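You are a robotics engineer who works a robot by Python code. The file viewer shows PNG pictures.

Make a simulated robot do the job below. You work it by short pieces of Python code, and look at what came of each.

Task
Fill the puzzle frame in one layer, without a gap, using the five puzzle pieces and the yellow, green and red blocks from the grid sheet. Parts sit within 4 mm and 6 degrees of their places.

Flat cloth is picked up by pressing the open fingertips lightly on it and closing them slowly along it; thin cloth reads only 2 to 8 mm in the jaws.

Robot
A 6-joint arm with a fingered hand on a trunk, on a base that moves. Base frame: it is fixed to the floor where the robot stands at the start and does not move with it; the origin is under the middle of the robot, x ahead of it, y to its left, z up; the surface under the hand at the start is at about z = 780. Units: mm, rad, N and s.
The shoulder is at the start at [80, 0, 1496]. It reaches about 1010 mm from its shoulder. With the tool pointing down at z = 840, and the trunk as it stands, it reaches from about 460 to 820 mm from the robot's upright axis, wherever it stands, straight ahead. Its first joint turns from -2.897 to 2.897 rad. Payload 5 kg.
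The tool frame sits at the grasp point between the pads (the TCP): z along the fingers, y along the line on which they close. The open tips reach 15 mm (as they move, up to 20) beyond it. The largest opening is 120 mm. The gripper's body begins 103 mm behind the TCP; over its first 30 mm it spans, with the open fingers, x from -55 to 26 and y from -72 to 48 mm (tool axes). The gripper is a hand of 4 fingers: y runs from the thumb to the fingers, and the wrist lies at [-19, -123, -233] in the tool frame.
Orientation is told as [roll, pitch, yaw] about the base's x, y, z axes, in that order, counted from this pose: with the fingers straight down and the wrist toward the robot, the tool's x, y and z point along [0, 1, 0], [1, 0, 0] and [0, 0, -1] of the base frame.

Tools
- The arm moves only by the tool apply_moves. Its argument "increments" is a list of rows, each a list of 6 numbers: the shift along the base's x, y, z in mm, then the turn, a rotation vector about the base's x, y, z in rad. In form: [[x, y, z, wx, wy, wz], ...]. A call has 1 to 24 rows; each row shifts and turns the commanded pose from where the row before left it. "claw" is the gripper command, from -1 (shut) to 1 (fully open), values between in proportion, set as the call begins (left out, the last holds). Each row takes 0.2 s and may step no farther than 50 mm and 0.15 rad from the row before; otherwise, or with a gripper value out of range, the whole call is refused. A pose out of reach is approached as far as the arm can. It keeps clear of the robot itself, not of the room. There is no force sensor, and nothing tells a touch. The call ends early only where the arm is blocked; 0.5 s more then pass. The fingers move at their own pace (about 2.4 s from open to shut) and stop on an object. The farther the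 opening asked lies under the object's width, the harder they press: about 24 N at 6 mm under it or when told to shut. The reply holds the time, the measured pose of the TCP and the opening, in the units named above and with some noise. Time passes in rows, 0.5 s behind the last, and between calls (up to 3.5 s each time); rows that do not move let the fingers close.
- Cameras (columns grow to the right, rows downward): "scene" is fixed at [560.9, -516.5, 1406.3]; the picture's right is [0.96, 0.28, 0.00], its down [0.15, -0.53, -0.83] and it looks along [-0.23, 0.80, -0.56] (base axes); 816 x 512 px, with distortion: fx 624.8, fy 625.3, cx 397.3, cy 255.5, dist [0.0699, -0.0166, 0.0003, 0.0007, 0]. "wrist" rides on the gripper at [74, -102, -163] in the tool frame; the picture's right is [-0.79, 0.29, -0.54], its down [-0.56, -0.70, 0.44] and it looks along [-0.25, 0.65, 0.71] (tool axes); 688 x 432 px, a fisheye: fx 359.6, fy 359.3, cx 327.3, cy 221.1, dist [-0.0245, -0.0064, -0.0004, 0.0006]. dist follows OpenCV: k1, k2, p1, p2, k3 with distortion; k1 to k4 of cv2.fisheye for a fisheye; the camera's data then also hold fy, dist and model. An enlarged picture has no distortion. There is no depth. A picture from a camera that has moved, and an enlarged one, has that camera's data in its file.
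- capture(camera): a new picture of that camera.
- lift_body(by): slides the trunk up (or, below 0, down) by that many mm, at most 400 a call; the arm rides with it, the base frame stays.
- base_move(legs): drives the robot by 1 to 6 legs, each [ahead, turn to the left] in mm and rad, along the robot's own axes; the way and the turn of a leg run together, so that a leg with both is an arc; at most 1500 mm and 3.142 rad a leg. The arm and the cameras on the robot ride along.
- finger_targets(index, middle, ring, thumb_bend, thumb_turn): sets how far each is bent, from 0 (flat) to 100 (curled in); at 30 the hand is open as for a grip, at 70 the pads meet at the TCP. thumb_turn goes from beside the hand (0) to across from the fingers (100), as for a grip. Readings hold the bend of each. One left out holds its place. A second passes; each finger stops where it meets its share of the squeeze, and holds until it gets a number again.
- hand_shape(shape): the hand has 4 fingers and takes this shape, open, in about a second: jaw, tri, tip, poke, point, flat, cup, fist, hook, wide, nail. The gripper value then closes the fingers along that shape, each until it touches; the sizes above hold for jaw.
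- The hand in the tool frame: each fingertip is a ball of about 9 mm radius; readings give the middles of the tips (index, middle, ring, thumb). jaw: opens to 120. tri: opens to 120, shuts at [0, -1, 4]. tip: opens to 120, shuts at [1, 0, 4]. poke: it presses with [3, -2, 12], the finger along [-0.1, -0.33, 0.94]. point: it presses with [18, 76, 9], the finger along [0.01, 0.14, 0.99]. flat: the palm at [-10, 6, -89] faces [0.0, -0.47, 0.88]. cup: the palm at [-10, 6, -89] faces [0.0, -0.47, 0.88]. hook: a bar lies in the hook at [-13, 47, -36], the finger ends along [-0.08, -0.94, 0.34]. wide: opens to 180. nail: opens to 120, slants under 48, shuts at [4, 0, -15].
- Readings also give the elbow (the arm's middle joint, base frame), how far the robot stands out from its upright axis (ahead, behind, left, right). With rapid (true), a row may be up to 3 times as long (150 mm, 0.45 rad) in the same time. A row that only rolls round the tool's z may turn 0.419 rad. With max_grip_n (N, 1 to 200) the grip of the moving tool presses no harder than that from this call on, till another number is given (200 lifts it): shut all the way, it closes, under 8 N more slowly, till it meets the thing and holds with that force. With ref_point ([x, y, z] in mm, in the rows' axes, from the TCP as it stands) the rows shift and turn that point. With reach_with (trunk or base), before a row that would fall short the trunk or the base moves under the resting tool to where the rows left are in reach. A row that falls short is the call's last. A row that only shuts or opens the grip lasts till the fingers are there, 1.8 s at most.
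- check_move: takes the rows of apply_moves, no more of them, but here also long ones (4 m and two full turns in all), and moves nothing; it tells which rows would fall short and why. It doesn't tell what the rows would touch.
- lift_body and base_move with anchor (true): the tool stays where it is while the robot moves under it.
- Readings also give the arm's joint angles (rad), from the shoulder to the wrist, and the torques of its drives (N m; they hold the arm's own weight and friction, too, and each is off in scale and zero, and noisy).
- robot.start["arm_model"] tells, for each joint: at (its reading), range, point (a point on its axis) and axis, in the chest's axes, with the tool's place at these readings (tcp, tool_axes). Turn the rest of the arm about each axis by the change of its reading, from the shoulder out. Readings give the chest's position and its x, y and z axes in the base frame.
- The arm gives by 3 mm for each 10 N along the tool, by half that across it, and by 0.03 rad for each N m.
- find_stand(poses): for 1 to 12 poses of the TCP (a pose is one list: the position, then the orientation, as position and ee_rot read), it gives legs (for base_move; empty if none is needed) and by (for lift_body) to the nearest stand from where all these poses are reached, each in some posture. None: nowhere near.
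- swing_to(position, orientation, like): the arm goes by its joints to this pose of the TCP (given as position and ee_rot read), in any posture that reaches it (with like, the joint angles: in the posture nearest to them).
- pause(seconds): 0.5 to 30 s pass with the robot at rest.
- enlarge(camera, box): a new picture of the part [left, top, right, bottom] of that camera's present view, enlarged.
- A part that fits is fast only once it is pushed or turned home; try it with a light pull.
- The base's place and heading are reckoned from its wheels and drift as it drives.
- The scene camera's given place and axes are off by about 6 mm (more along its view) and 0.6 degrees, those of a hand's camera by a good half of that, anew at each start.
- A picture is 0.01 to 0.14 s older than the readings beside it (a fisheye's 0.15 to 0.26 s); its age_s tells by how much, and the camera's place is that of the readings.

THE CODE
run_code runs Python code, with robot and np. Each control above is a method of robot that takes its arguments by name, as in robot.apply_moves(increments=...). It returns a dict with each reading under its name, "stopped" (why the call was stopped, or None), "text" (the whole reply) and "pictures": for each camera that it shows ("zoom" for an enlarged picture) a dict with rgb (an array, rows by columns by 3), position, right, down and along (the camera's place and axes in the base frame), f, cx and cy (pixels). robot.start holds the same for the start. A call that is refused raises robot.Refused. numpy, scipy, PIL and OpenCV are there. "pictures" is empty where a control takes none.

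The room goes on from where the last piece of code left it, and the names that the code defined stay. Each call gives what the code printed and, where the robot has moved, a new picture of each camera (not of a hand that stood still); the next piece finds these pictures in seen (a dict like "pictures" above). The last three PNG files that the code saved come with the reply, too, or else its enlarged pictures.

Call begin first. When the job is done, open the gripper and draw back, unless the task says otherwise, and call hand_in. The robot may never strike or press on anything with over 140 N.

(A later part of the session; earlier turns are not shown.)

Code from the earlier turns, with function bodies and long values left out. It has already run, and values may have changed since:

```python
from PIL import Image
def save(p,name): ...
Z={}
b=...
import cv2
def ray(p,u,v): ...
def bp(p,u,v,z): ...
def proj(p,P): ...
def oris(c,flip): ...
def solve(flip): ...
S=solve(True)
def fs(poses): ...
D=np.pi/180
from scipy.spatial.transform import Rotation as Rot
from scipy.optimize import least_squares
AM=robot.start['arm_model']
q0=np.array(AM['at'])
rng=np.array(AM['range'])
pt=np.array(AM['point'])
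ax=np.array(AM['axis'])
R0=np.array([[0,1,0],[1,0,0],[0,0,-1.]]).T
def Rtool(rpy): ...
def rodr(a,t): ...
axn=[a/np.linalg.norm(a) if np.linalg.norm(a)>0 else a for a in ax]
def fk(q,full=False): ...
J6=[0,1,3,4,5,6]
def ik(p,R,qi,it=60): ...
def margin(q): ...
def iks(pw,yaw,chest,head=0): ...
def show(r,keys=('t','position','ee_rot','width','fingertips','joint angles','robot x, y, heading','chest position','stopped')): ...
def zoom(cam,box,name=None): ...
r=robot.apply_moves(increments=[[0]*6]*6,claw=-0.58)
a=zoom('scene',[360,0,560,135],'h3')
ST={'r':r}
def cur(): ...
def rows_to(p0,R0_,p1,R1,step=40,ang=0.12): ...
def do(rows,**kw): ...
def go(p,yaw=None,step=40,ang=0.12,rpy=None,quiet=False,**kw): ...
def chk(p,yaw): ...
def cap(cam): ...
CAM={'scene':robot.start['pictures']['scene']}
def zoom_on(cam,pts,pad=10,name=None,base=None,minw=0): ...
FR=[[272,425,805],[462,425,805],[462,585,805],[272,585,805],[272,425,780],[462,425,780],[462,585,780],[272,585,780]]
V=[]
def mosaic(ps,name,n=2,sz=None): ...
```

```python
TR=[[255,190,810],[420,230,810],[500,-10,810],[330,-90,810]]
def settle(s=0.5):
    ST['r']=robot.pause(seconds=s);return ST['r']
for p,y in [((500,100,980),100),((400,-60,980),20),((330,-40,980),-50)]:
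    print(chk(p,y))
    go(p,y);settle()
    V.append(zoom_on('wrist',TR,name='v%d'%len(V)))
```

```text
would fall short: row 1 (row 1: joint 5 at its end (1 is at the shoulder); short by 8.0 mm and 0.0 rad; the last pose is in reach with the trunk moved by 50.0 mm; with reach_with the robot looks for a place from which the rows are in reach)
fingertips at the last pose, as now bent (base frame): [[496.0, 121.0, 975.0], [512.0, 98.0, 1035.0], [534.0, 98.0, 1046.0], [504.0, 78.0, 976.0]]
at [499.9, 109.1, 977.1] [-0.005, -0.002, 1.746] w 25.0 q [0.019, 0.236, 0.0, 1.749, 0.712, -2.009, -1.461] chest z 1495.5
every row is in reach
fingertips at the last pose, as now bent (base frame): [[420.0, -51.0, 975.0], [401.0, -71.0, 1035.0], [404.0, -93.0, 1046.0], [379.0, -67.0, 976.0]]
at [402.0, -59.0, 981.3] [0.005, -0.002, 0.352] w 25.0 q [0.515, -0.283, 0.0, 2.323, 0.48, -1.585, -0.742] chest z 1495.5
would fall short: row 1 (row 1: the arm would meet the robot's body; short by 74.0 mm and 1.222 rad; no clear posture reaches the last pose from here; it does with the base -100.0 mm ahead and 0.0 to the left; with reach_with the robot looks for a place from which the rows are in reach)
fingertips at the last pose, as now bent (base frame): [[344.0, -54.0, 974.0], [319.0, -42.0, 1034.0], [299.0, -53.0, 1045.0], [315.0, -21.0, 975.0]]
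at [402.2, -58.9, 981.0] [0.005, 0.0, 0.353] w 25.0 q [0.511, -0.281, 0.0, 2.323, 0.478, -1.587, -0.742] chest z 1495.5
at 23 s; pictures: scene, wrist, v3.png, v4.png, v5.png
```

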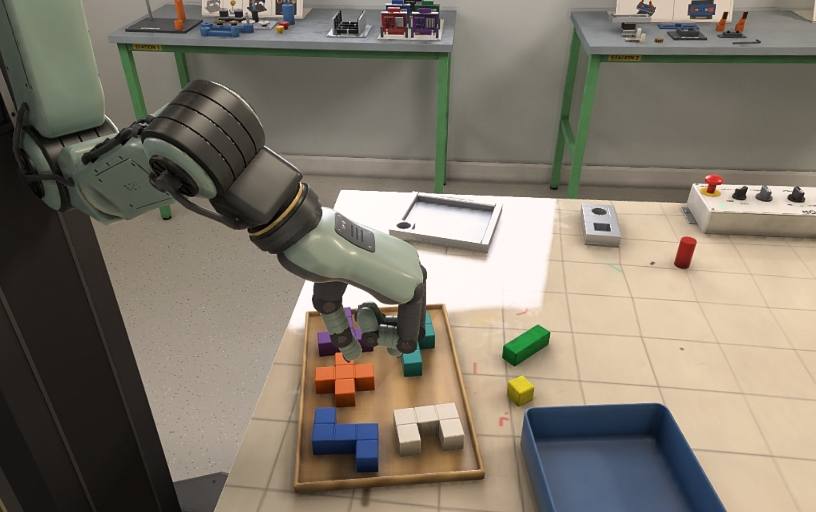

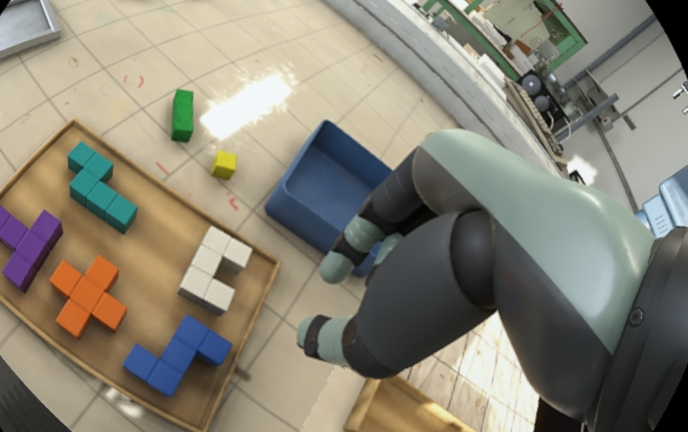

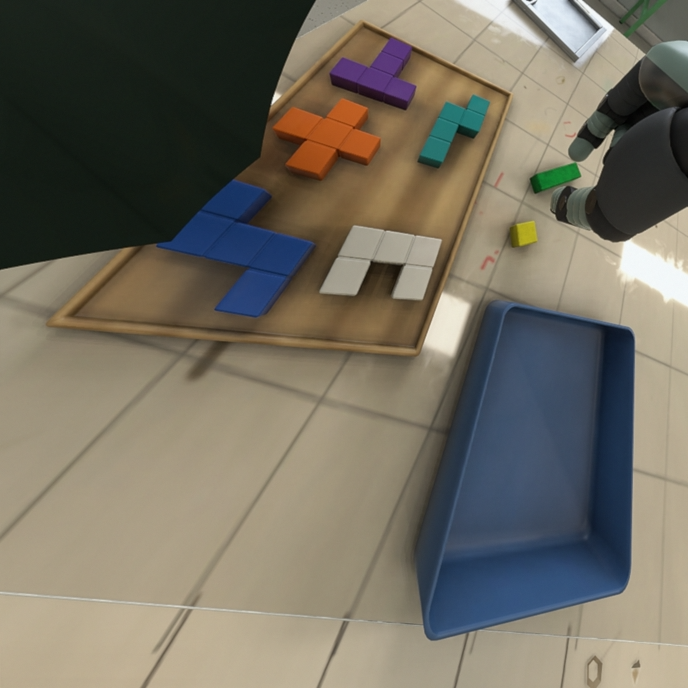

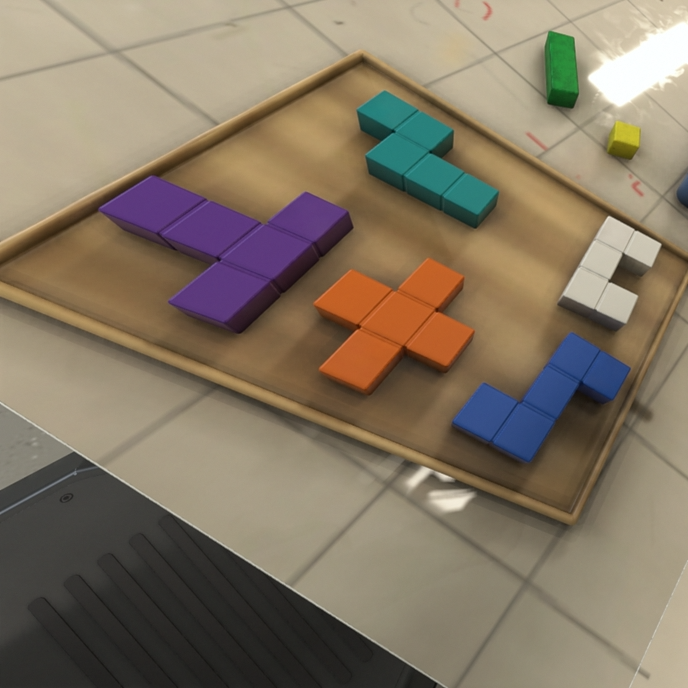

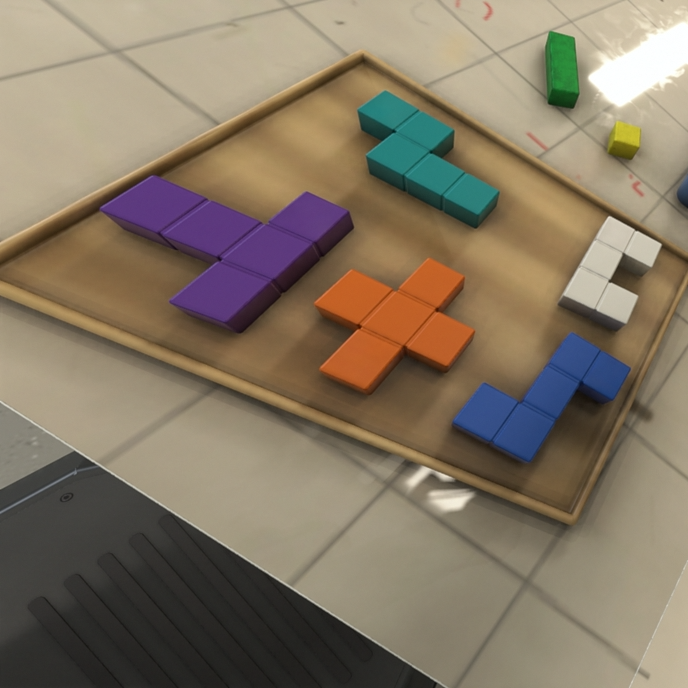

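```python
Z['wf']['cam']='wrist'
for k in ('frame','tray','red'): Z[k]['cam']='scene'
CAM['scene']['cam']='scene'
CAL={'wrist':np.zeros(6),'scene':np.zeros(6)}
def corr(p,c=None,extra=None):
    c=CAL[p['cam']] if c is None else c
    if extra is not None: c=c+extra
    A=np.stack([p['right'],p['down'],p['along']],1).astype(float)
    u,s,vt=np.linalg.svd(A);A=u@vt
    q=dict(p);q['position']=np.array(p['position'],float)+A@c[:3]
    A=A@Rot.from_rotvec(c[3:]/1000).as_matrix()
    q['right'],q['down'],q['along']=A.T
    return q
OBS=[(Z['frame'],dict(A=(80,304),B=(637,391),C=(717,159),D=(213,92),E=(228,265),F=(195,321),G=(117,247))),
(Z['wf'],dict(A=(487,501),B=(640,204),C=(439,77),D=(179,361),E=(464,390),F=(529,419),G=(418,468))),
(V[0],dict(A=(453,513),B=(637,232),C=(419,81),D=(61,324),E=(433,391),F=(508,428),G=(367,471))),
(V[1],dict(A=(42,476),B=(630,414),C=(598,122),D=(142,50),E=(232,342),F=(218,459),G=(72,345))),
(V[2],dict(A=(215,160),B=(469,477),D=(510,78),E=(358,194),F=(268,227),G=(311,133))),
(Z['tray'],dict(p1=(159,34),p2=(199,32),p3=(120,121),p4=(255,110),b1=(112,281),b2=(268,398),b3=(215,399),b4=(268,319),w1=(306,285),w2=(458,268),w3=(479,346),t1=(354,49),t2=(394,47),t3=(330,170),t4=(376,168))),
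(V[4],dict(p1=(99,210),p2=(152,176),p3=(234,330),p4=(350,210),b1=(454,421),b2=(630,369),b4=(573,333),w1=(559,299),w2=(608,216),w3=(661,240),t1=(357,108),t2=(384,91),t3=(477,213),t4=(498,192))),
(V[3],dict(p1=(393,39),p2=(412,45),p3=(330,73),p4=(409,101),b2=(261,316),b3=(215,310),b4=(315,241),w1=(354,226),w2=(442,239),w3=(423,298),t1=(473,96),t2=(490,99),t3=(418,159),t4=(440,163)))]
names=sorted({k for p,o in OBS for k in o})
X0=np.array([next(bp(p,*o[n],805) for p,o in OBS if n in o) for n in names])
def res(x):
    c={'wrist':x[:6],'scene':x[6:12]};X=x[12:].reshape(-1,3);r=[]
    for p,o in OBS:
        q=corr(p,c[p['cam']])
        r.append((proj(q,X[[names.index(n) for n in o]])-np.array(list(o.values()))).ravel())
    r.append(x[:12]/np.array([3,3,3,5,5,5,5,5,8,10,10,10]))
    return np.concatenate(r)
s=least_squares(res,np.r_[np.zeros(12),X0.ravel()],loss='soft_l1')
print(s.x[:12]);X=s.x[12:].reshape(-1,3)
for n,x in zip(names,X):print(n,x)
rr=res(s.x);i=0
for p,o in OBS:
    print(p['cam'],round(p['f']),rr[i:i+2*len(o)].round(1));i+=2*len(o)
```

```text
[-1.76 -2.57 -0.73 -4.18 -4.19  0.89 -0.47  3.33  8.   11.91 -4.46  6.24]
A [260.83 453.71 799.33]
B [448.21 449.65 798.38]
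C [451.61 611.17 799.21]
D [264.42 614.88 798.92]
E [301.47 493.02 798.55]
F [301.06 452.57 799.74]
G [262.01 494.05 799.29]
b1 [302.11  -6.36 807.68]
b2 [400.27 -56.17 808.8 ]
b3 [377.42 -65.   811.25]
b4 [385.2   -7.95 806.26]
p1 [250.78 192.55 805.48]
p2 [273.08 203.06 804.77]
p3 [260.72 105.18 810.83]
p4 [330.57 141.33 805.87]
t1 [371.92 208.78 807.8 ]
t2 [394.22 219.08 806.15]
t3 [386.67 100.91 808.66]
t4 [410.   111.22 806.57]
w1 [396.09  17.85 806.27]
w2 [468.63  50.92 805.93]
w3 [489.45   3.6  806.49]
scene 3509 [ 0.3 -0.2 -1.6  0.2 -0.1  0.1  0.9  0.2 -0.5  0.1  0.5 -0.2  0.2 -0.4]
wrist 606 [-0.2  0.4 -1.5 -0.9 -0.9  0.1 -0.1  0.5  0.7 -1.   0.2  0.7 -0.8  1. ]
wrist 507 [-1.3  0.5  0.4 -0.5  1.7  0.2 -0.1  0.5 -1.   0.3 -0.7  2.1 -0.2  0.5]
wrist 656 [ 2.5  0.1  0.6 -0.2  0.2 -0.8  1.  -0.5  0.5 -0.4  0.7 -0.9  3.9 -0.1]
wrist 558 [-2.5 -0.3 -0.1  0.5 -1.6 -1.1 -0.9  0.1 -1.3  0.4 -2.1  0.2]
scene 1554 [-0.4  0.9 -0.7 -0.3 -0.4  0.3  0.7 -0.6  1.2 -0.2 -0.2  0.5  0.2  0.   0.2 -0.  -2.   0.7 -0.3  0.1  1.2 -0.4  0.3 -0.2 -0.1 -0.2  0.1 -0.1 -0.3
  0.1]
wrist 431 [ 0.1 -0.9  0.   0.1 -0.2 -6.5 -0.2  1.7 -0.2  1.2  0.8 -2.2 -1.2 -0.9  2.6 -2.8  0.4  0.2 -0.4  5.1  0.1  1.5 -0.2 -0.   0.4  3.1  0.5  0.5]
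wrist 268 [-0.3 -1.2  1.1  1.8 -1.6  0.8  0.1  0.4 -0.7 -1.8 -0.2 -0.2 -0.8  1.   0.3 -2.4  0.8 -0.3 -0.6 -0.1  0.7 -2.3  0.2  2.   1.3 -5.   2.2 -1.5]
at 23 s; pictures: none, as the robot has not moved
```

```python
CAL['wrist']=s.x[:6].copy();CAL['scene']=s.x[6:12].copy()
def safe_go(p,yaw,**kw):
    t=chk(p,yaw)
    if not t.startswith('every row'):
        raise RuntimeError(t)
    return go(p,yaw,**kw)
def ortho(p,x0,x1,y0,y1,z,sc=4):
    xs=np.arange(x0,x1,1/sc);ys=np.arange(y1,y0,-1/sc)
    XX,YY=np.meshgrid(xs,ys);uv=proj(p,np.stack([XX.ravel(),YY.ravel(),np.full(XX.size,z)],1)).astype(np.float32)
    return cv2.remap(np.ascontiguousarray(p['rgb']).astype(np.uint8),uv[:,0].reshape(XX.shape),uv[:,1].reshape(XX.shape),cv2.INTER_CUBIC)
FR=[[260,449,799],[452,449,799],[452,615,799],[260,615,799],[260,449,780],[452,449,780],[452,615,780],[260,615,780]]
safe_go((450,300,960),30)
safe_go((420,520,880),40);settle()
w=cap('wrist')
V.append(zoom_on('wrist',FR,name='v6',base=w))
a=zoom_on('wrist',[[260,449,799],[310,449,799],[310,500,799],[260,500,799]],name='v7',base=w)
b=zoom_on('wrist',[[400,570,799],[455,570,799],[455,615,799],[400,615,799]],name='v8',base=w)
V+= [a,b]
```

```text
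Traceback (most recent call last):
  File "code10", line 13, in <module>
    safe_go((450,300,960),30)
    ~~~~~~~^^^^^^^^^^^^^^^^^^
  File "code10", line 6, in safe_go
    raise RuntimeError(t)
RuntimeError: would fall short: row 1 (row 1: the arm would meet the robot's body; short by 361.0 mm and 0.175 rad; another posture of the arm reaches the last pose; with reach_with the robot looks for a place from which the rows are in reach)
fingertips at the last pose, as now bent (base frame): [[467.0, 313.0, 954.0], [451.0, 290.0, 1014.0], [459.0, 269.0, 1025.0], [429.0, 290.0, 955.0]]
at 23 s; pictures: scene, wrist
```

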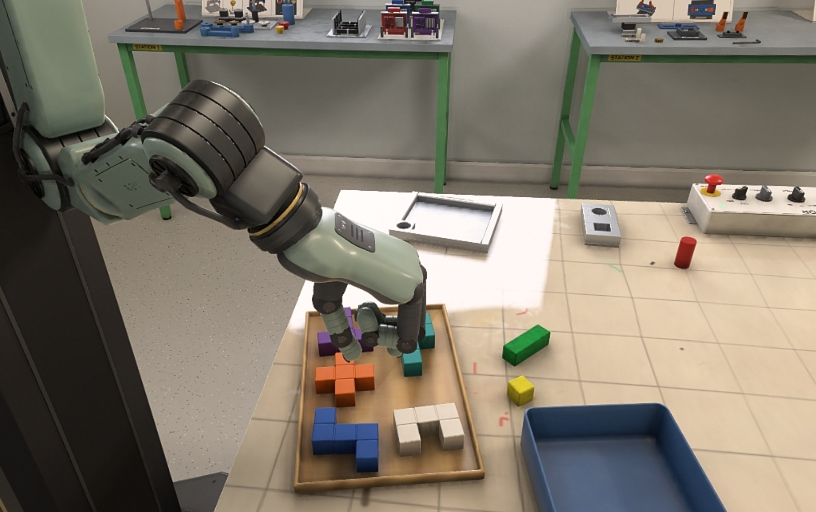

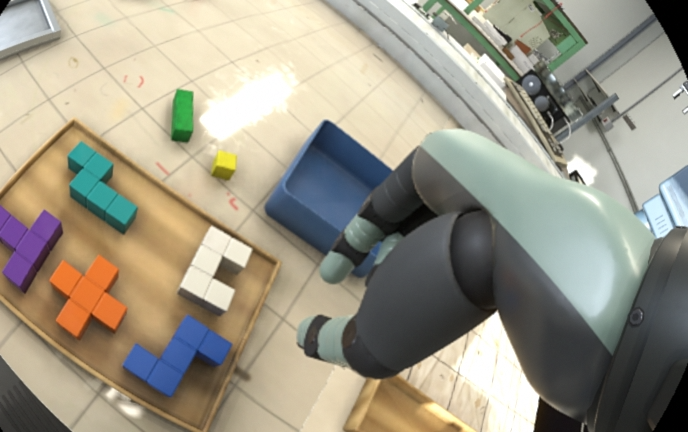

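```python
safe_go((540,-40,960),20)
safe_go((520,300,940),30)
safe_go((420,520,880),40);settle()
w=cap('wrist')
V.append(zoom_on('wrist',FR,name='v6',base=w))
a=zoom_on('wrist',[[260,449,799],[310,449,799],[310,500,799],[260,500,799]],name='v7',base=w)
b=zoom_on('wrist',[[400,570,799],[455,570,799],[455,615,799],[400,615,799]],name='v8',base=w)
V+= [a,b]
```

```text
at [539.1, -38.0, 960.6] [-0.003, 0.001, 0.346] w 25.0 q [0.271, -0.002, 0.0, 1.997, 0.356, -1.454, -0.56] chest z 1495.8
at [519.5, 300.1, 939.7] [0.003, -0.002, 0.525] w 25.0 q [-0.572, 0.091, 0.0, 1.826, -0.031, -1.271, 0.049] chest z 1497.3
at [420.6, 519.4, 880.2] [0.001, -0.002, 0.701] w 25.0 q [-1.023, 0.297, 0.0, 1.374, -0.22, -1.058, 0.368] chest z 1497.3
at 29 s; pictures: scene, wrist, v6.png, v7.png, v8.png
```

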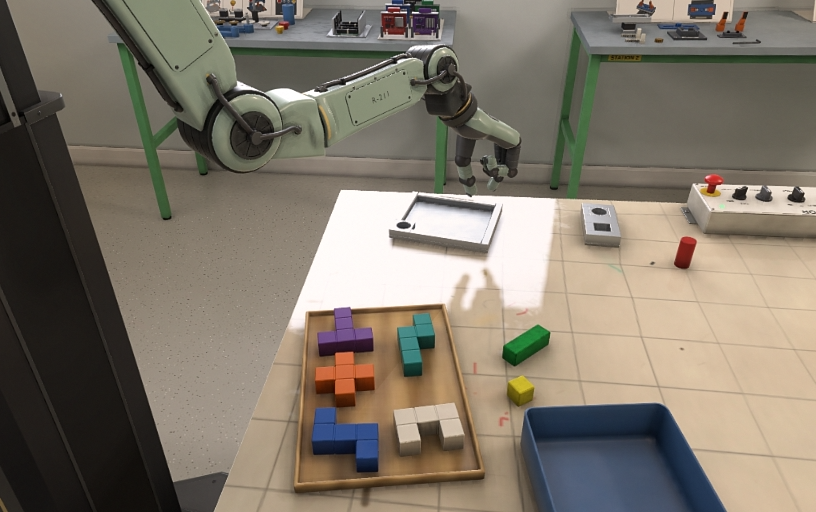

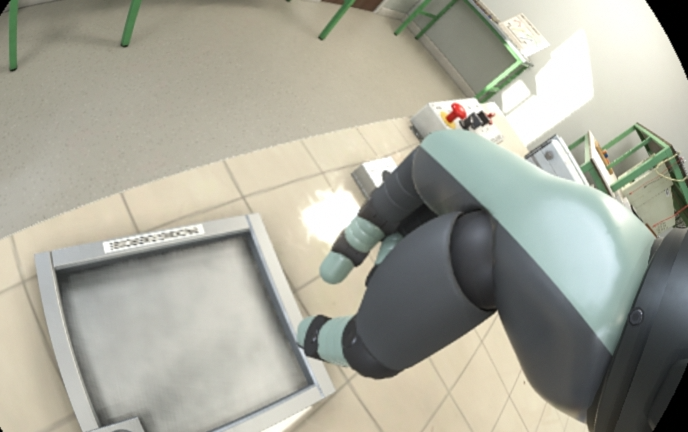

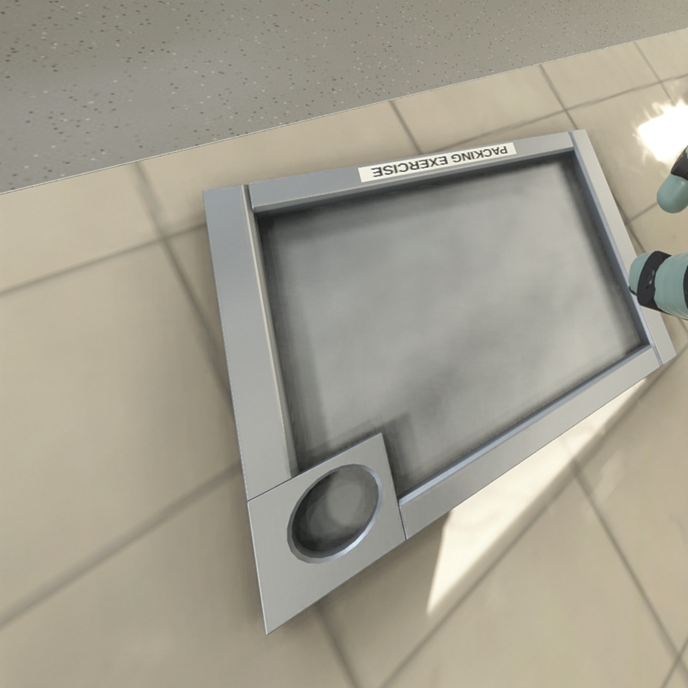

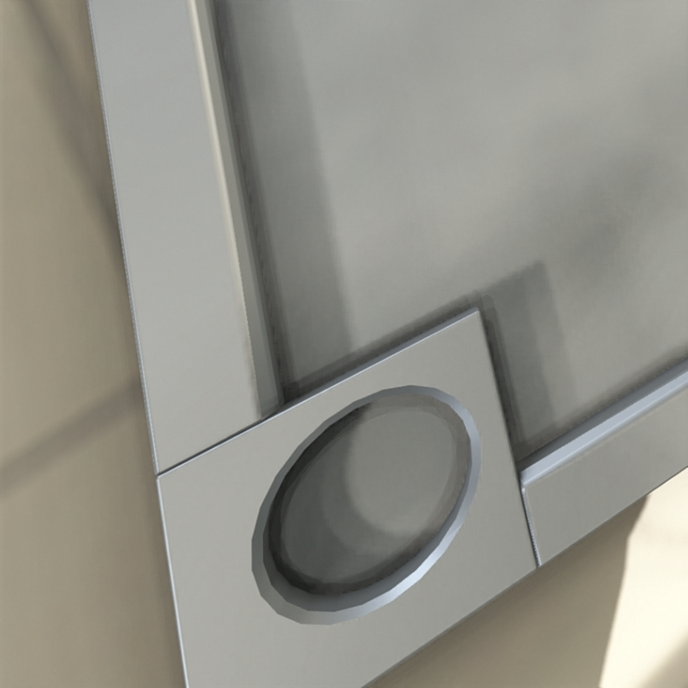

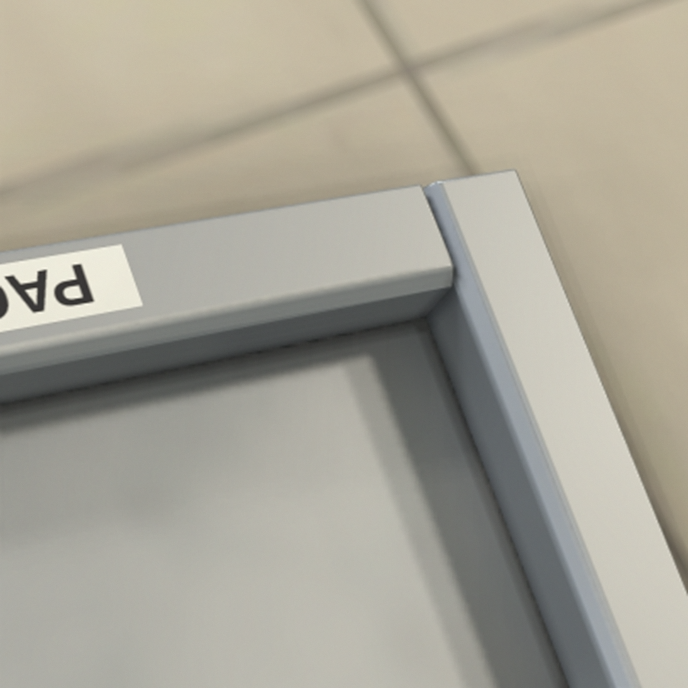

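```python
from scipy.ndimage import map_coordinates, gaussian_filter
for k in (6,7,8): V[k]['grp']='g6'
def sample(img,uv):
    return np.stack([map_coordinates(img[...,c],[uv[...,1],uv[...,0]],order=1,mode='nearest') for c in range(img.shape[2])],-1)
def find_edges(p,P,T,wmm=2.0,feat=None,sig=0.8,minw=3,signed=None):
    # P: n x 3 points, T: n x 3 tangents. returns measured uv, image normals, strength
    img=np.asarray(p['rgb'],float) if feat is None else feat
    if img.ndim==2: img=img[...,None]
    img=gaussian_filter(img,(sig,sig,0))
    uv=proj(p,P);t=proj(p,P+T*0.5)-uv;t/=np.linalg.norm(t,axis=1)[:,None];n=np.stack([t[:,1],-t[:,0]],1)
    if signed is not None:
        s=np.sign(((proj(p,P+signed*0.5)-uv)*n).sum(1));n=n*s[:,None]
    dep=(P-p['position'])@p['along'];w=np.maximum(wmm*p['f']/dep,minw)
    K=int(np.ceil(w.max()*2));ss=np.arange(-K,K+1)*0.5
    prof=sum(sample(img,uv[:,None]+ss[None,:,None]*n[:,None]+k*t[:,None]) for k in(-2,-1,0,1,2))/5
    g=np.gradient(prof,axis=1)*2
    g=np.linalg.norm(g,axis=2) if signed is None else -g[...,0]
    g=np.where(np.abs(ss)[None]<=w[:,None],g,0)
    i=np.clip(g.argmax(1),1,len(ss)-2);a=np.arange(len(P))
    den=g[a,i-1]-2*g[a,i]+g[a,i+1];off=np.where(den<-1e-9,0.5*(g[a,i-1]-g[a,i+1])/np.where(den<-1e-9,den,-1),0)
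    d=ss[i]+np.clip(off,-1,1)*0.5
    H,W=img.shape[:2];ok=(uv[:,0]>3)&(uv[:,0]<W-4)&(uv[:,1]>3)&(uv[:,1]<H-4)&(np.abs(d)<w-0.5)&(dep>20)
    return uv+n*d[:,None],n,np.where(ok,g[a,i],0)
def Rz(a): return Rot.from_euler('z',a).as_matrix()
def frame_segs(W,H,S):
    return [((0,0),(W,0)),((W,0),(W,H)),((W,H),(0,H)),((0,H),(0,0)),((S,17),(S,S)),((S,S),(17,S))]
def frame_pts(fp,n=24):
    x,y,z,a,W,H,S=fp;P=[];T=[];ID=[]
    for k,(A,B) in enumerate(frame_segs(W,H,S)):
        A=np.array([*A,0.]);B=np.array([*B,0.]);m=n if k<4 else 8
        for t in np.linspace(0.04,0.96,m):P.append(A+(B-A)*t);T.append((B-A)/np.linalg.norm(B-A));ID.append(k)
    R=Rz(a);return np.array(P)@R.T+[x,y,z],np.array(T)@R.T,np.array(ID)
def draw(p,polys,name=None,col=(255,0,0),pts=None,img=None):
    im=np.ascontiguousarray(p['rgb']).astype(np.uint8).copy() if img is None else img
    for P in polys:
        P=np.array(P,float)
        if p.get('model'): P=np.concatenate([np.linspace(P[i],P[i+1],6) for i in range(len(P)-1)])
        cv2.polylines(im,[np.round(proj(p,P)*16).astype(np.int32)],False,col,1,cv2.LINE_AA,4)
    if pts is not None:
        for u in pts: cv2.circle(im,tuple(int(x) for x in np.round(u*16)),20,(255,255,0),-1,cv2.LINE_AA,4)
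    if name: Image.fromarray(im).save(name+'.png')
    return im
fp=np.array([260.9,453.7,799,-0.022,187.3,161.3,40.5])
# per-view pose from manual corners, to check the pinhole model and the frame's shape
OBS.append((V[6],dict(A=(267,634),B=(677,356),C=(584,129),D=(203,190),E=(382,433),F=(406,540),G=(247,501))))
def fcorners(fp):
    x,y,z,a,W,H,S=fp
    L=dict(A=(0,0),B=(W,0),C=(W,H),D=(0,H),E=(S,S),F=(S,0),G=(0,S))
    return {k:Rz(a)@np.array([*v,0])+[x,y,z] for k,v in L.items()}
for p,o in OBS:
    if 'A' not in o: continue
    C=fcorners(fp);PP=np.array([C[k] for k in o]);uv=np.array(list(o.values()))
    f=lambda e:np.r_[(proj(corr(p,extra=e),PP)-uv).ravel(),e/np.array([1.5,1.5,1.5,5,5,5])*0.5]
    s1=least_squares(f,np.zeros(6));print(p['cam'],s1.x,f(np.zeros(6))[:-6].std().round(2),s1.fun[:-6].round(1))
```

```text
scene [-1.08 -0.22  2.55 -0.09  1.14 -0.19] 1.1 [-0.4  0.7 -1.3 -1.1  0.2  0.9  0.2 -0.5  1.4 -1.3  1.   1.5 -1.2 -0.1]
wrist [-0.2  -0.77  0.13 -0.75 -0.73 -2.05] 1.05 [-0.2  0.5 -0.7 -0.6  0.3  0.5  0.3  0.2  1.5 -2.6 -0.1  0.2 -1.3  1.5]
wrist [-1.24 -0.48 -1.31 -1.99  5.71  0.42] 1.09 [-0.3 -0.4 -0.1 -1.1  1.3  0.6 -0.3  0.8  0.2 -1.9 -0.6  0.9  0.2  0.6]
wrist [ 1.5   0.24  0.96  1.03 -3.63  0.73] 1.63 [-0.2  1.  -0.1  0.5 -0.4  0.2 -0.4 -0.2  1.1 -1.1 -0.6 -0.7  0.5  0.4]
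wrist [ 0.44  1.46 -0.06  5.21 -1.75 -1.21] 1.13 [-0.8 -0.5 -0.6 -0.1 -0.3 -0.4  1.6  0.3  0.8  0.7 -0.7 -0.1]
wrist [-0.33  0.14  0.68 -1.86 -2.39  0.56] 1.36 [-0.5  0.7 -0.8  0.1  0.7 -0.3  0.1  0.7  0.1 -1.4  0.2 -0.3  0.4  0.2]
at 29 s; pictures: none, as the robot has not moved
```

```python
SZ={}
for k,b in dict(T=[305,300,390,362],X=[305,347,390,411],Z=[300,402,400,477],N=[375,308,465,382],U=[380,397,480,462],g=[492,320,562,368],y=[490,368,552,410],r=[655,230,715,273]).items():
    SZ[k]=zoom('scene',b);SZ[k]['cam']='scene'
mosaic([SZ[k] for k in 'TXZN'],'m1');mosaic([SZ[k] for k in 'Ugyr'],'m2')
```

```text
at 29 s; pictures: m1.png, m2.png
```

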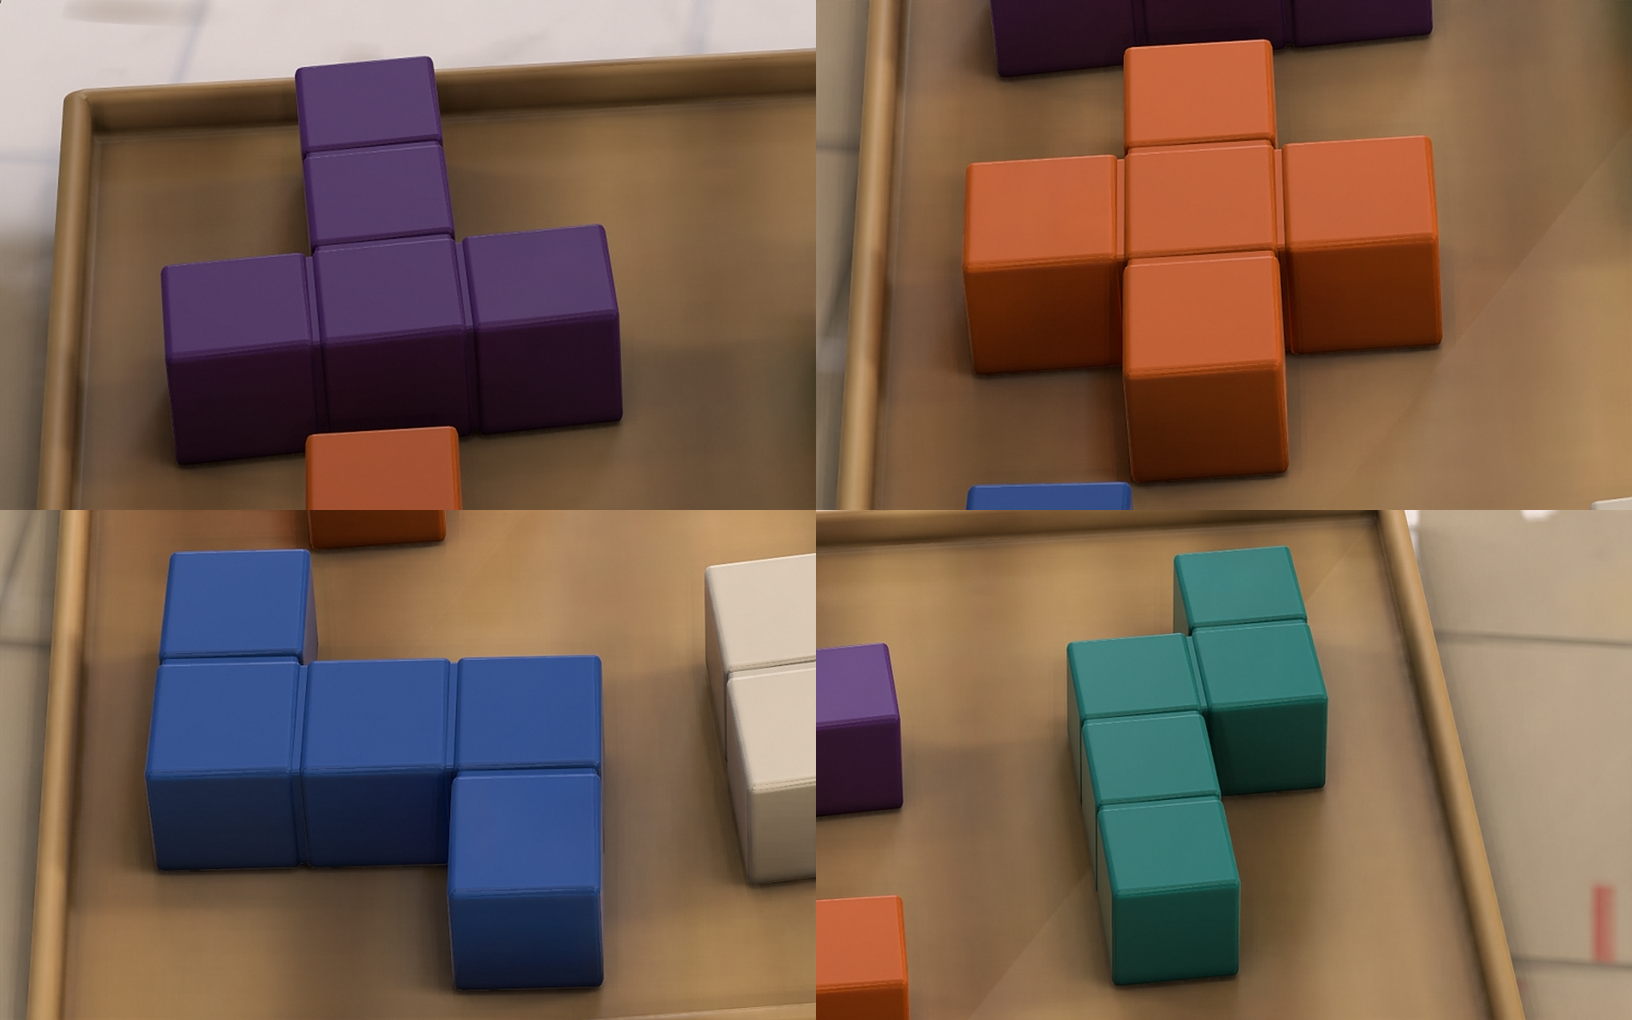

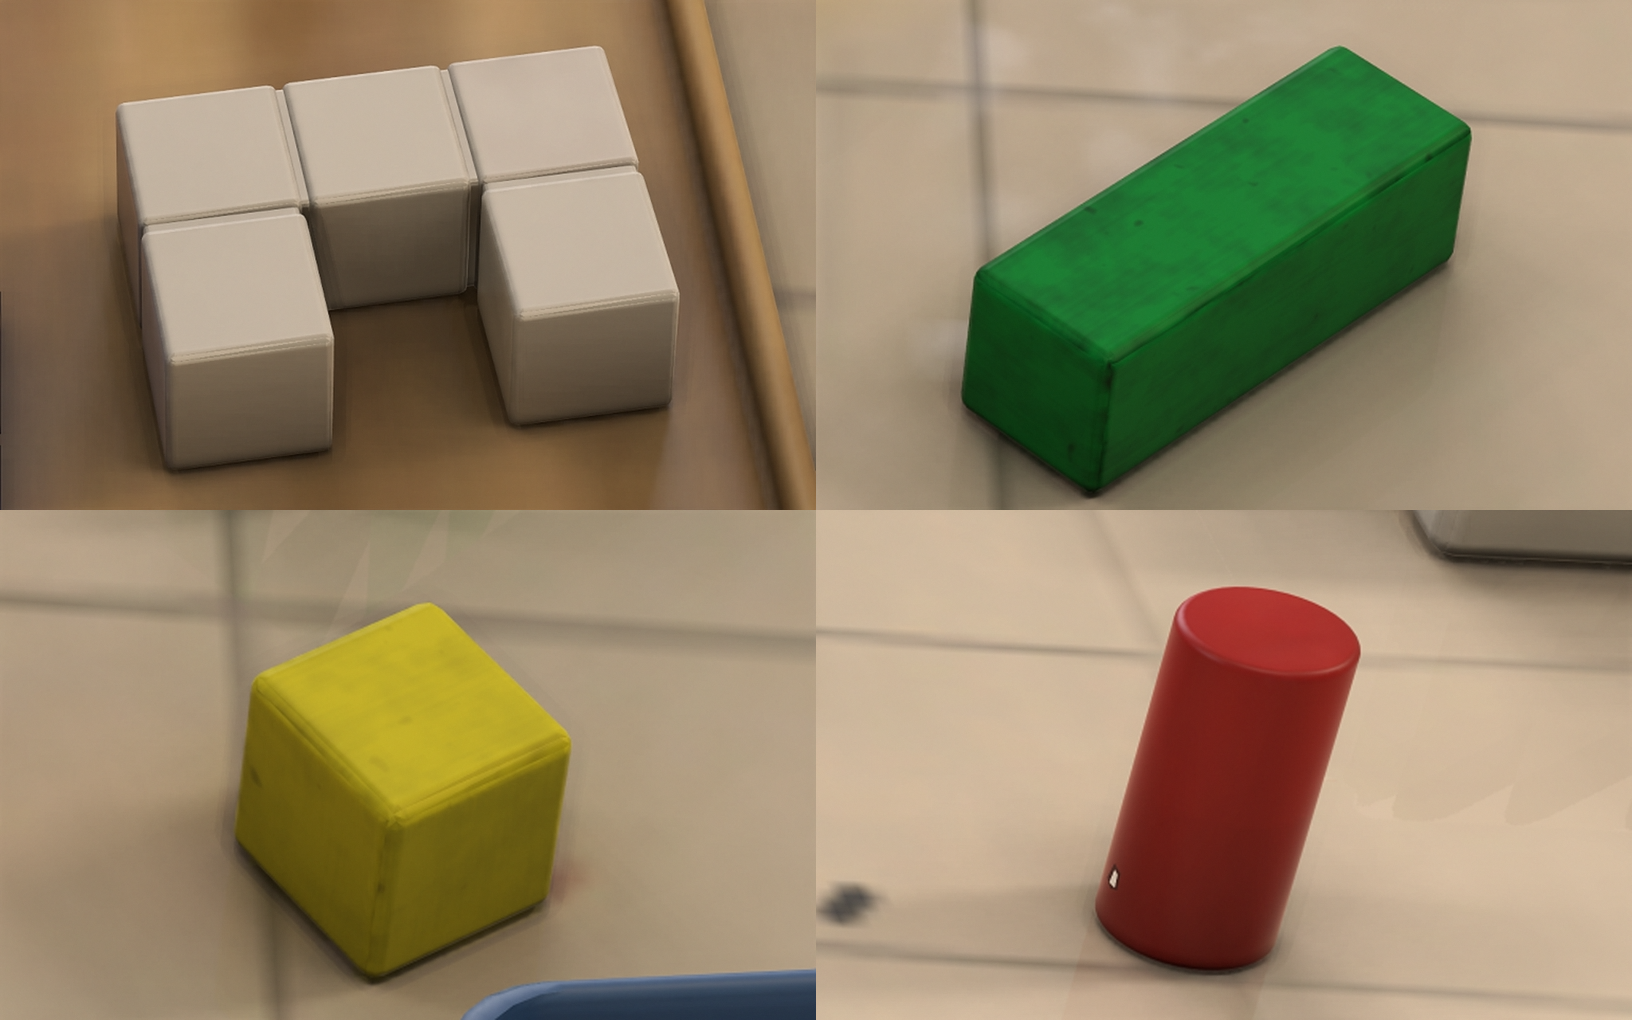

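```python
DIM=dict(c=26.3,s=25.0,h=25.0,r=1.3,gl=77.0)
# piece frames: cells in the orientation they will have in the puzzle frame; origin = middle of the named cell, z at the top face
SOL={k:sorted(cs) for k,(cs,i) in S[0].items()}
ORG=dict(T=(1,3),N=(3,4),U=(5,3),X=(1,1),Z=(4,1),g=(3,0),y=(2,2))
def boxes(k,dm=None):
    dm=dm or DIM;c,s_,h=dm['c'],dm['s'],dm['h']
    if k=='g': return [(np.array([0,0,-h/2]),np.array([dm['gl']/2,s_/2,h/2]))]
    return [(np.array([(x-ORG[k][0])*c,(y-ORG[k][1])*c,-h/2]),np.array([s_/2,s_/2,h/2])) for x,y in SOL[k]]
def poseRT(ps):
    ps=np.asarray(ps,float)
    R=Rz(ps[3]) if len(ps)==4 else Rot.from_rotvec([ps[4],ps[5],0]).as_matrix()@Rz(ps[3])
    return R,ps[:3]
def hit(o,d,bx,grow=0):
    # o: 3, d: n x 3 (object frame) -> distance of first hit or inf
    best=np.full(len(d),np.inf)
    for c,hs in bx:
        with np.errstate(divide='ignore',invalid='ignore'):
            t1=(c-hs-grow-o)/d;t2=(c+hs+grow-o)/d
        tn=np.minimum(t1,t2).max(1);tf=np.maximum(t1,t2).min(1)
        best=np.where((tn<tf)&(tn>0),np.minimum(best,tn),best)
    return best
def cmask(p,k):
    hsv=cv2.cvtColor(cv2.GaussianBlur(np.ascontiguousarray(p['rgb']).astype(np.uint8),(0,0),0.8),cv2.COLOR_RGB2HSV).astype(int)
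    h,s_,v=hsv[...,0],hsv[...,1],hsv[...,2]
    if k=='T': m=(h>122)&(h<168)&(s_>70)&(v>15)
    if k=='X': m=(h<13)&(h>2)&(s_>165)&(v>45)
    if k=='Z': m=(h>100)&(h<122)&(s_>115)&(v>20)
    if k=='N': m=(h>76)&(h<98)&(s_>105)&(v>20)
    if k=='g': m=(h>52)&(h<77)&(s_>130)&(v>20)
    if k=='y': m=(h>21)&(h<36)&(s_>170)&(v>50)
    if k=='r': m=((h<5)|(h>170))&(s_>130)&(v>30)
    if k=='U': m=(s_<95)&(v>75)&(h<40)
    return m
def sil_samples(p,k,ps,others={},n=5):
    R,t=poseRT(ps);o=R.T@(p['position']-t);bx=boxes(k);r=DIM['r'];out=[]
    for bi,(c,hs) in enumerate(bx):
        for a in range(3):
            b1,b2=(a+1)%3,(a+2)%3
            for s1 in(-1,1):
                for s2 in(-1,1):
                    f1=s1*(o[b1]-c[b1])>hs[b1]-r;f2=s2*(o[b2]-c[b2])>hs[b2]-r
                    if f1==f2: continue
                    m=n if hs[a]<20 else 3*n
                    for u in np.linspace(-1,1,m)*(1-3.5/hs[a]):
                        sg=np.zeros(3);sg[a]=u;sg[b1]=s1;sg[b2]=s2
                        P=c+sg*(hs-r);T=np.eye(3)[a];nn=np.cross(T,P-o)
                        if np.linalg.norm(nn)<0.25*np.linalg.norm(P-o): continue
                        nn/=np.linalg.norm(nn)
                        if nn@(np.eye(3)[b1]*s1+np.eye(3)[b2]*s2)<0: nn=-nn
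                        out.append(np.r_[bi,sg,T,nn,P])
    out=np.array(out);P=out[:,10:13];nn=out[:,7:10]
    def un(x): return x/np.linalg.norm(x,axis=1)[:,None]
    ok=np.ones(len(P),bool)
    for e in (1.2,2.5): ok&=np.isinf(hit(o,un(P+nn*(r+e)-o),[(c,hs+np.where(np.arange(3)<2,0.5,0)) if i>=0 else 0 for i,(c,hs) in enumerate(bx)]))
    Pw=(P+nn*r)@R.T+t;dist=np.linalg.norm(Pw-p['position'],axis=1)
    for k2,ps2 in others.items():
        if k2==k: continue
        R2,t2=poseRT(ps2);ok&=hit(R2.T@(p['position']-t2),un(Pw-p['position'])@R2,boxes(k2),0.7)>dist
    return out[ok],Pw[ok],out[ok,4:7]@R.T,out[ok,7:10]@R.T
def rays(p,uv):
    uv=np.asarray(uv,float)
    return np.stack([(uv[:,0]-p['cx'])/p['f'],(uv[:,1]-p['cy'])/p['f'],np.ones(len(uv))],1)
def measure(p,k,ps,others={},wmm=3,mask=None,excl=None):
    sm,Pw,Tw,Nw=sil_samples(p,k,ps,others)
    if len(sm)==0: return sm,np.zeros((0,2))
    m=cmask(p,k) if mask is None else mask
    uv,n,g=find_edges(p,Pw,Tw,wmm,feat=m.astype(float),sig=1.2,signed=Nw)
    ok=g>0.18
    # refine on the colour gradient
    img=gaussian_filter(np.asarray(p['rgb'],float),(0.8,0.8,0));ss=np.arange(-5,6)*0.5;t=np.stack([-n[:,1],n[:,0]],1)
    prof=sum(sample(img,uv[:,None]+ss[None,:,None]*n[:,None]+j*t[:,None]) for j in(-2,-1,0,1,2))/5
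    gg=np.linalg.norm(np.gradient(prof,axis=1),axis=2)**4+1e-9
    uv=uv+n*((gg*ss).sum(1)/gg.sum(1))[:,None]
    if excl is not None: ok&=~excl(uv)
    return sm[ok],uv[ok]
def sil_res(p,k,ps,sm,uv,dm=None):
    if len(sm)==0: return np.zeros(0)
    dm=dm or DIM;R,t=poseRT(ps);bx=boxes(k,dm);bi=sm[:,0].astype(int)
    C=np.array([b[0] for b in bx])[bi];HS=np.array([b[1] for b in bx])[bi]
    P=(C+sm[:,1:4]*(HS-dm['r']))@R.T+t;T=sm[:,4:7]@R.T;N=sm[:,7:10]@R.T
    d=rays(p,uv)@np.stack([p['right'],p['down'],p['along']])
    nn=np.cross(T,d);nn/=np.linalg.norm(nn,axis=1)[:,None];nn*=np.sign((nn*N).sum(1))[:,None]
    return ((p['position']-P)*nn).sum(1)-dm['r']
def wire(k,ps,top=False):
    R,t=poseRT(ps);out=[]
    for c,hs in boxes(k):
        for z in ((1,) if top else (1,-1)):
            out.append((c+hs*np.array([[-1,-1,z],[1,-1,z],[1,1,z],[-1,1,z],[-1,-1,z]]))@R.T+t)
    return out
def fit_piece(ps_list,k,ps,others={},free=(0,1,3),ws=(6,3,2,1.5),verbose=True,masks=None,excl=None):
    ps=np.array(ps,float);free=list(free)
    for w in ws:
        M=[measure(p,k,ps,others,w,mask=None if masks is None else masks[i],excl=None if excl is None else excl[i]) for i,p in enumerate(ps_list)]
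        def f(x):
            q=ps.copy();q[free]=x
            return np.concatenate([sil_res(p,k,q,*m) for p,m in zip(ps_list,M)]+[(x-ps[free])*np.array([.02,.02,.02,.5,.5,.5])[free]])
        s_=least_squares(f,ps[free],loss='cauchy',f_scale=max(0.25,w/6),x_scale=np.array([1,1,1,.02,.02,.02])[free]);ps[free]=s_.x
    if verbose: print(k,ps[:3],'ang',np.degrees(ps[3:]),'n',[len(m[0]) for m in M],'med',np.median(np.abs(s_.fun)).round(2),'inl',(np.abs(s_.fun)<0.5).mean().round(2))
    return ps,M
t=corr(Z['tray'])
PS={}
for k,(u,v),a,z in [('T',(183,70),22+90,807),('X',(186,189),22,807),('Z',(187,338),19,807),('N',(340,93),22+90,807),('U',(387,295),24+90,807),('g',(636,108),54,804),('y',(621,221),48,804)]:
    PS[k]=np.r_[bp(t,u,v,z),a*D]
ims=[]
for k in 'TXZNUgy':
    PS[k],M=fit_piece([corr(SZ[k])],k,PS[k],PS)
    ims.append(draw(corr(SZ[k]),wire(k,PS[k]),pts=M[0][1]))
mosaic(ims[:4],'m1');mosaic(ims[4:],'m2')
```

```text
T [278.72 161.05 807.  ] ang [115.02] n [63] med 0.28 inl 0.62
X [315.15  65.23 807.  ] ang [20.94] n [61] med 0.4 inl 0.61
Z [350.54 -31.22 807.  ] ang [18.22] n [76] med 0.4 inl 0.66
N [374.68 167.62 807.  ] ang [112.39] n [57] med 0.12 inl 0.63
U [438.33  23.72 807.  ] ang [114.69] n [55] med 0.06 inl 0.72
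g [542.6  203.44 804.  ] ang [55.15] n [40] med 0.22 inl 0.65
y [545.73 109.76 804.  ] ang [44.99] n [20] med 0.11 inl 1.0
at 29 s; pictures: m1.png, m2.png
```

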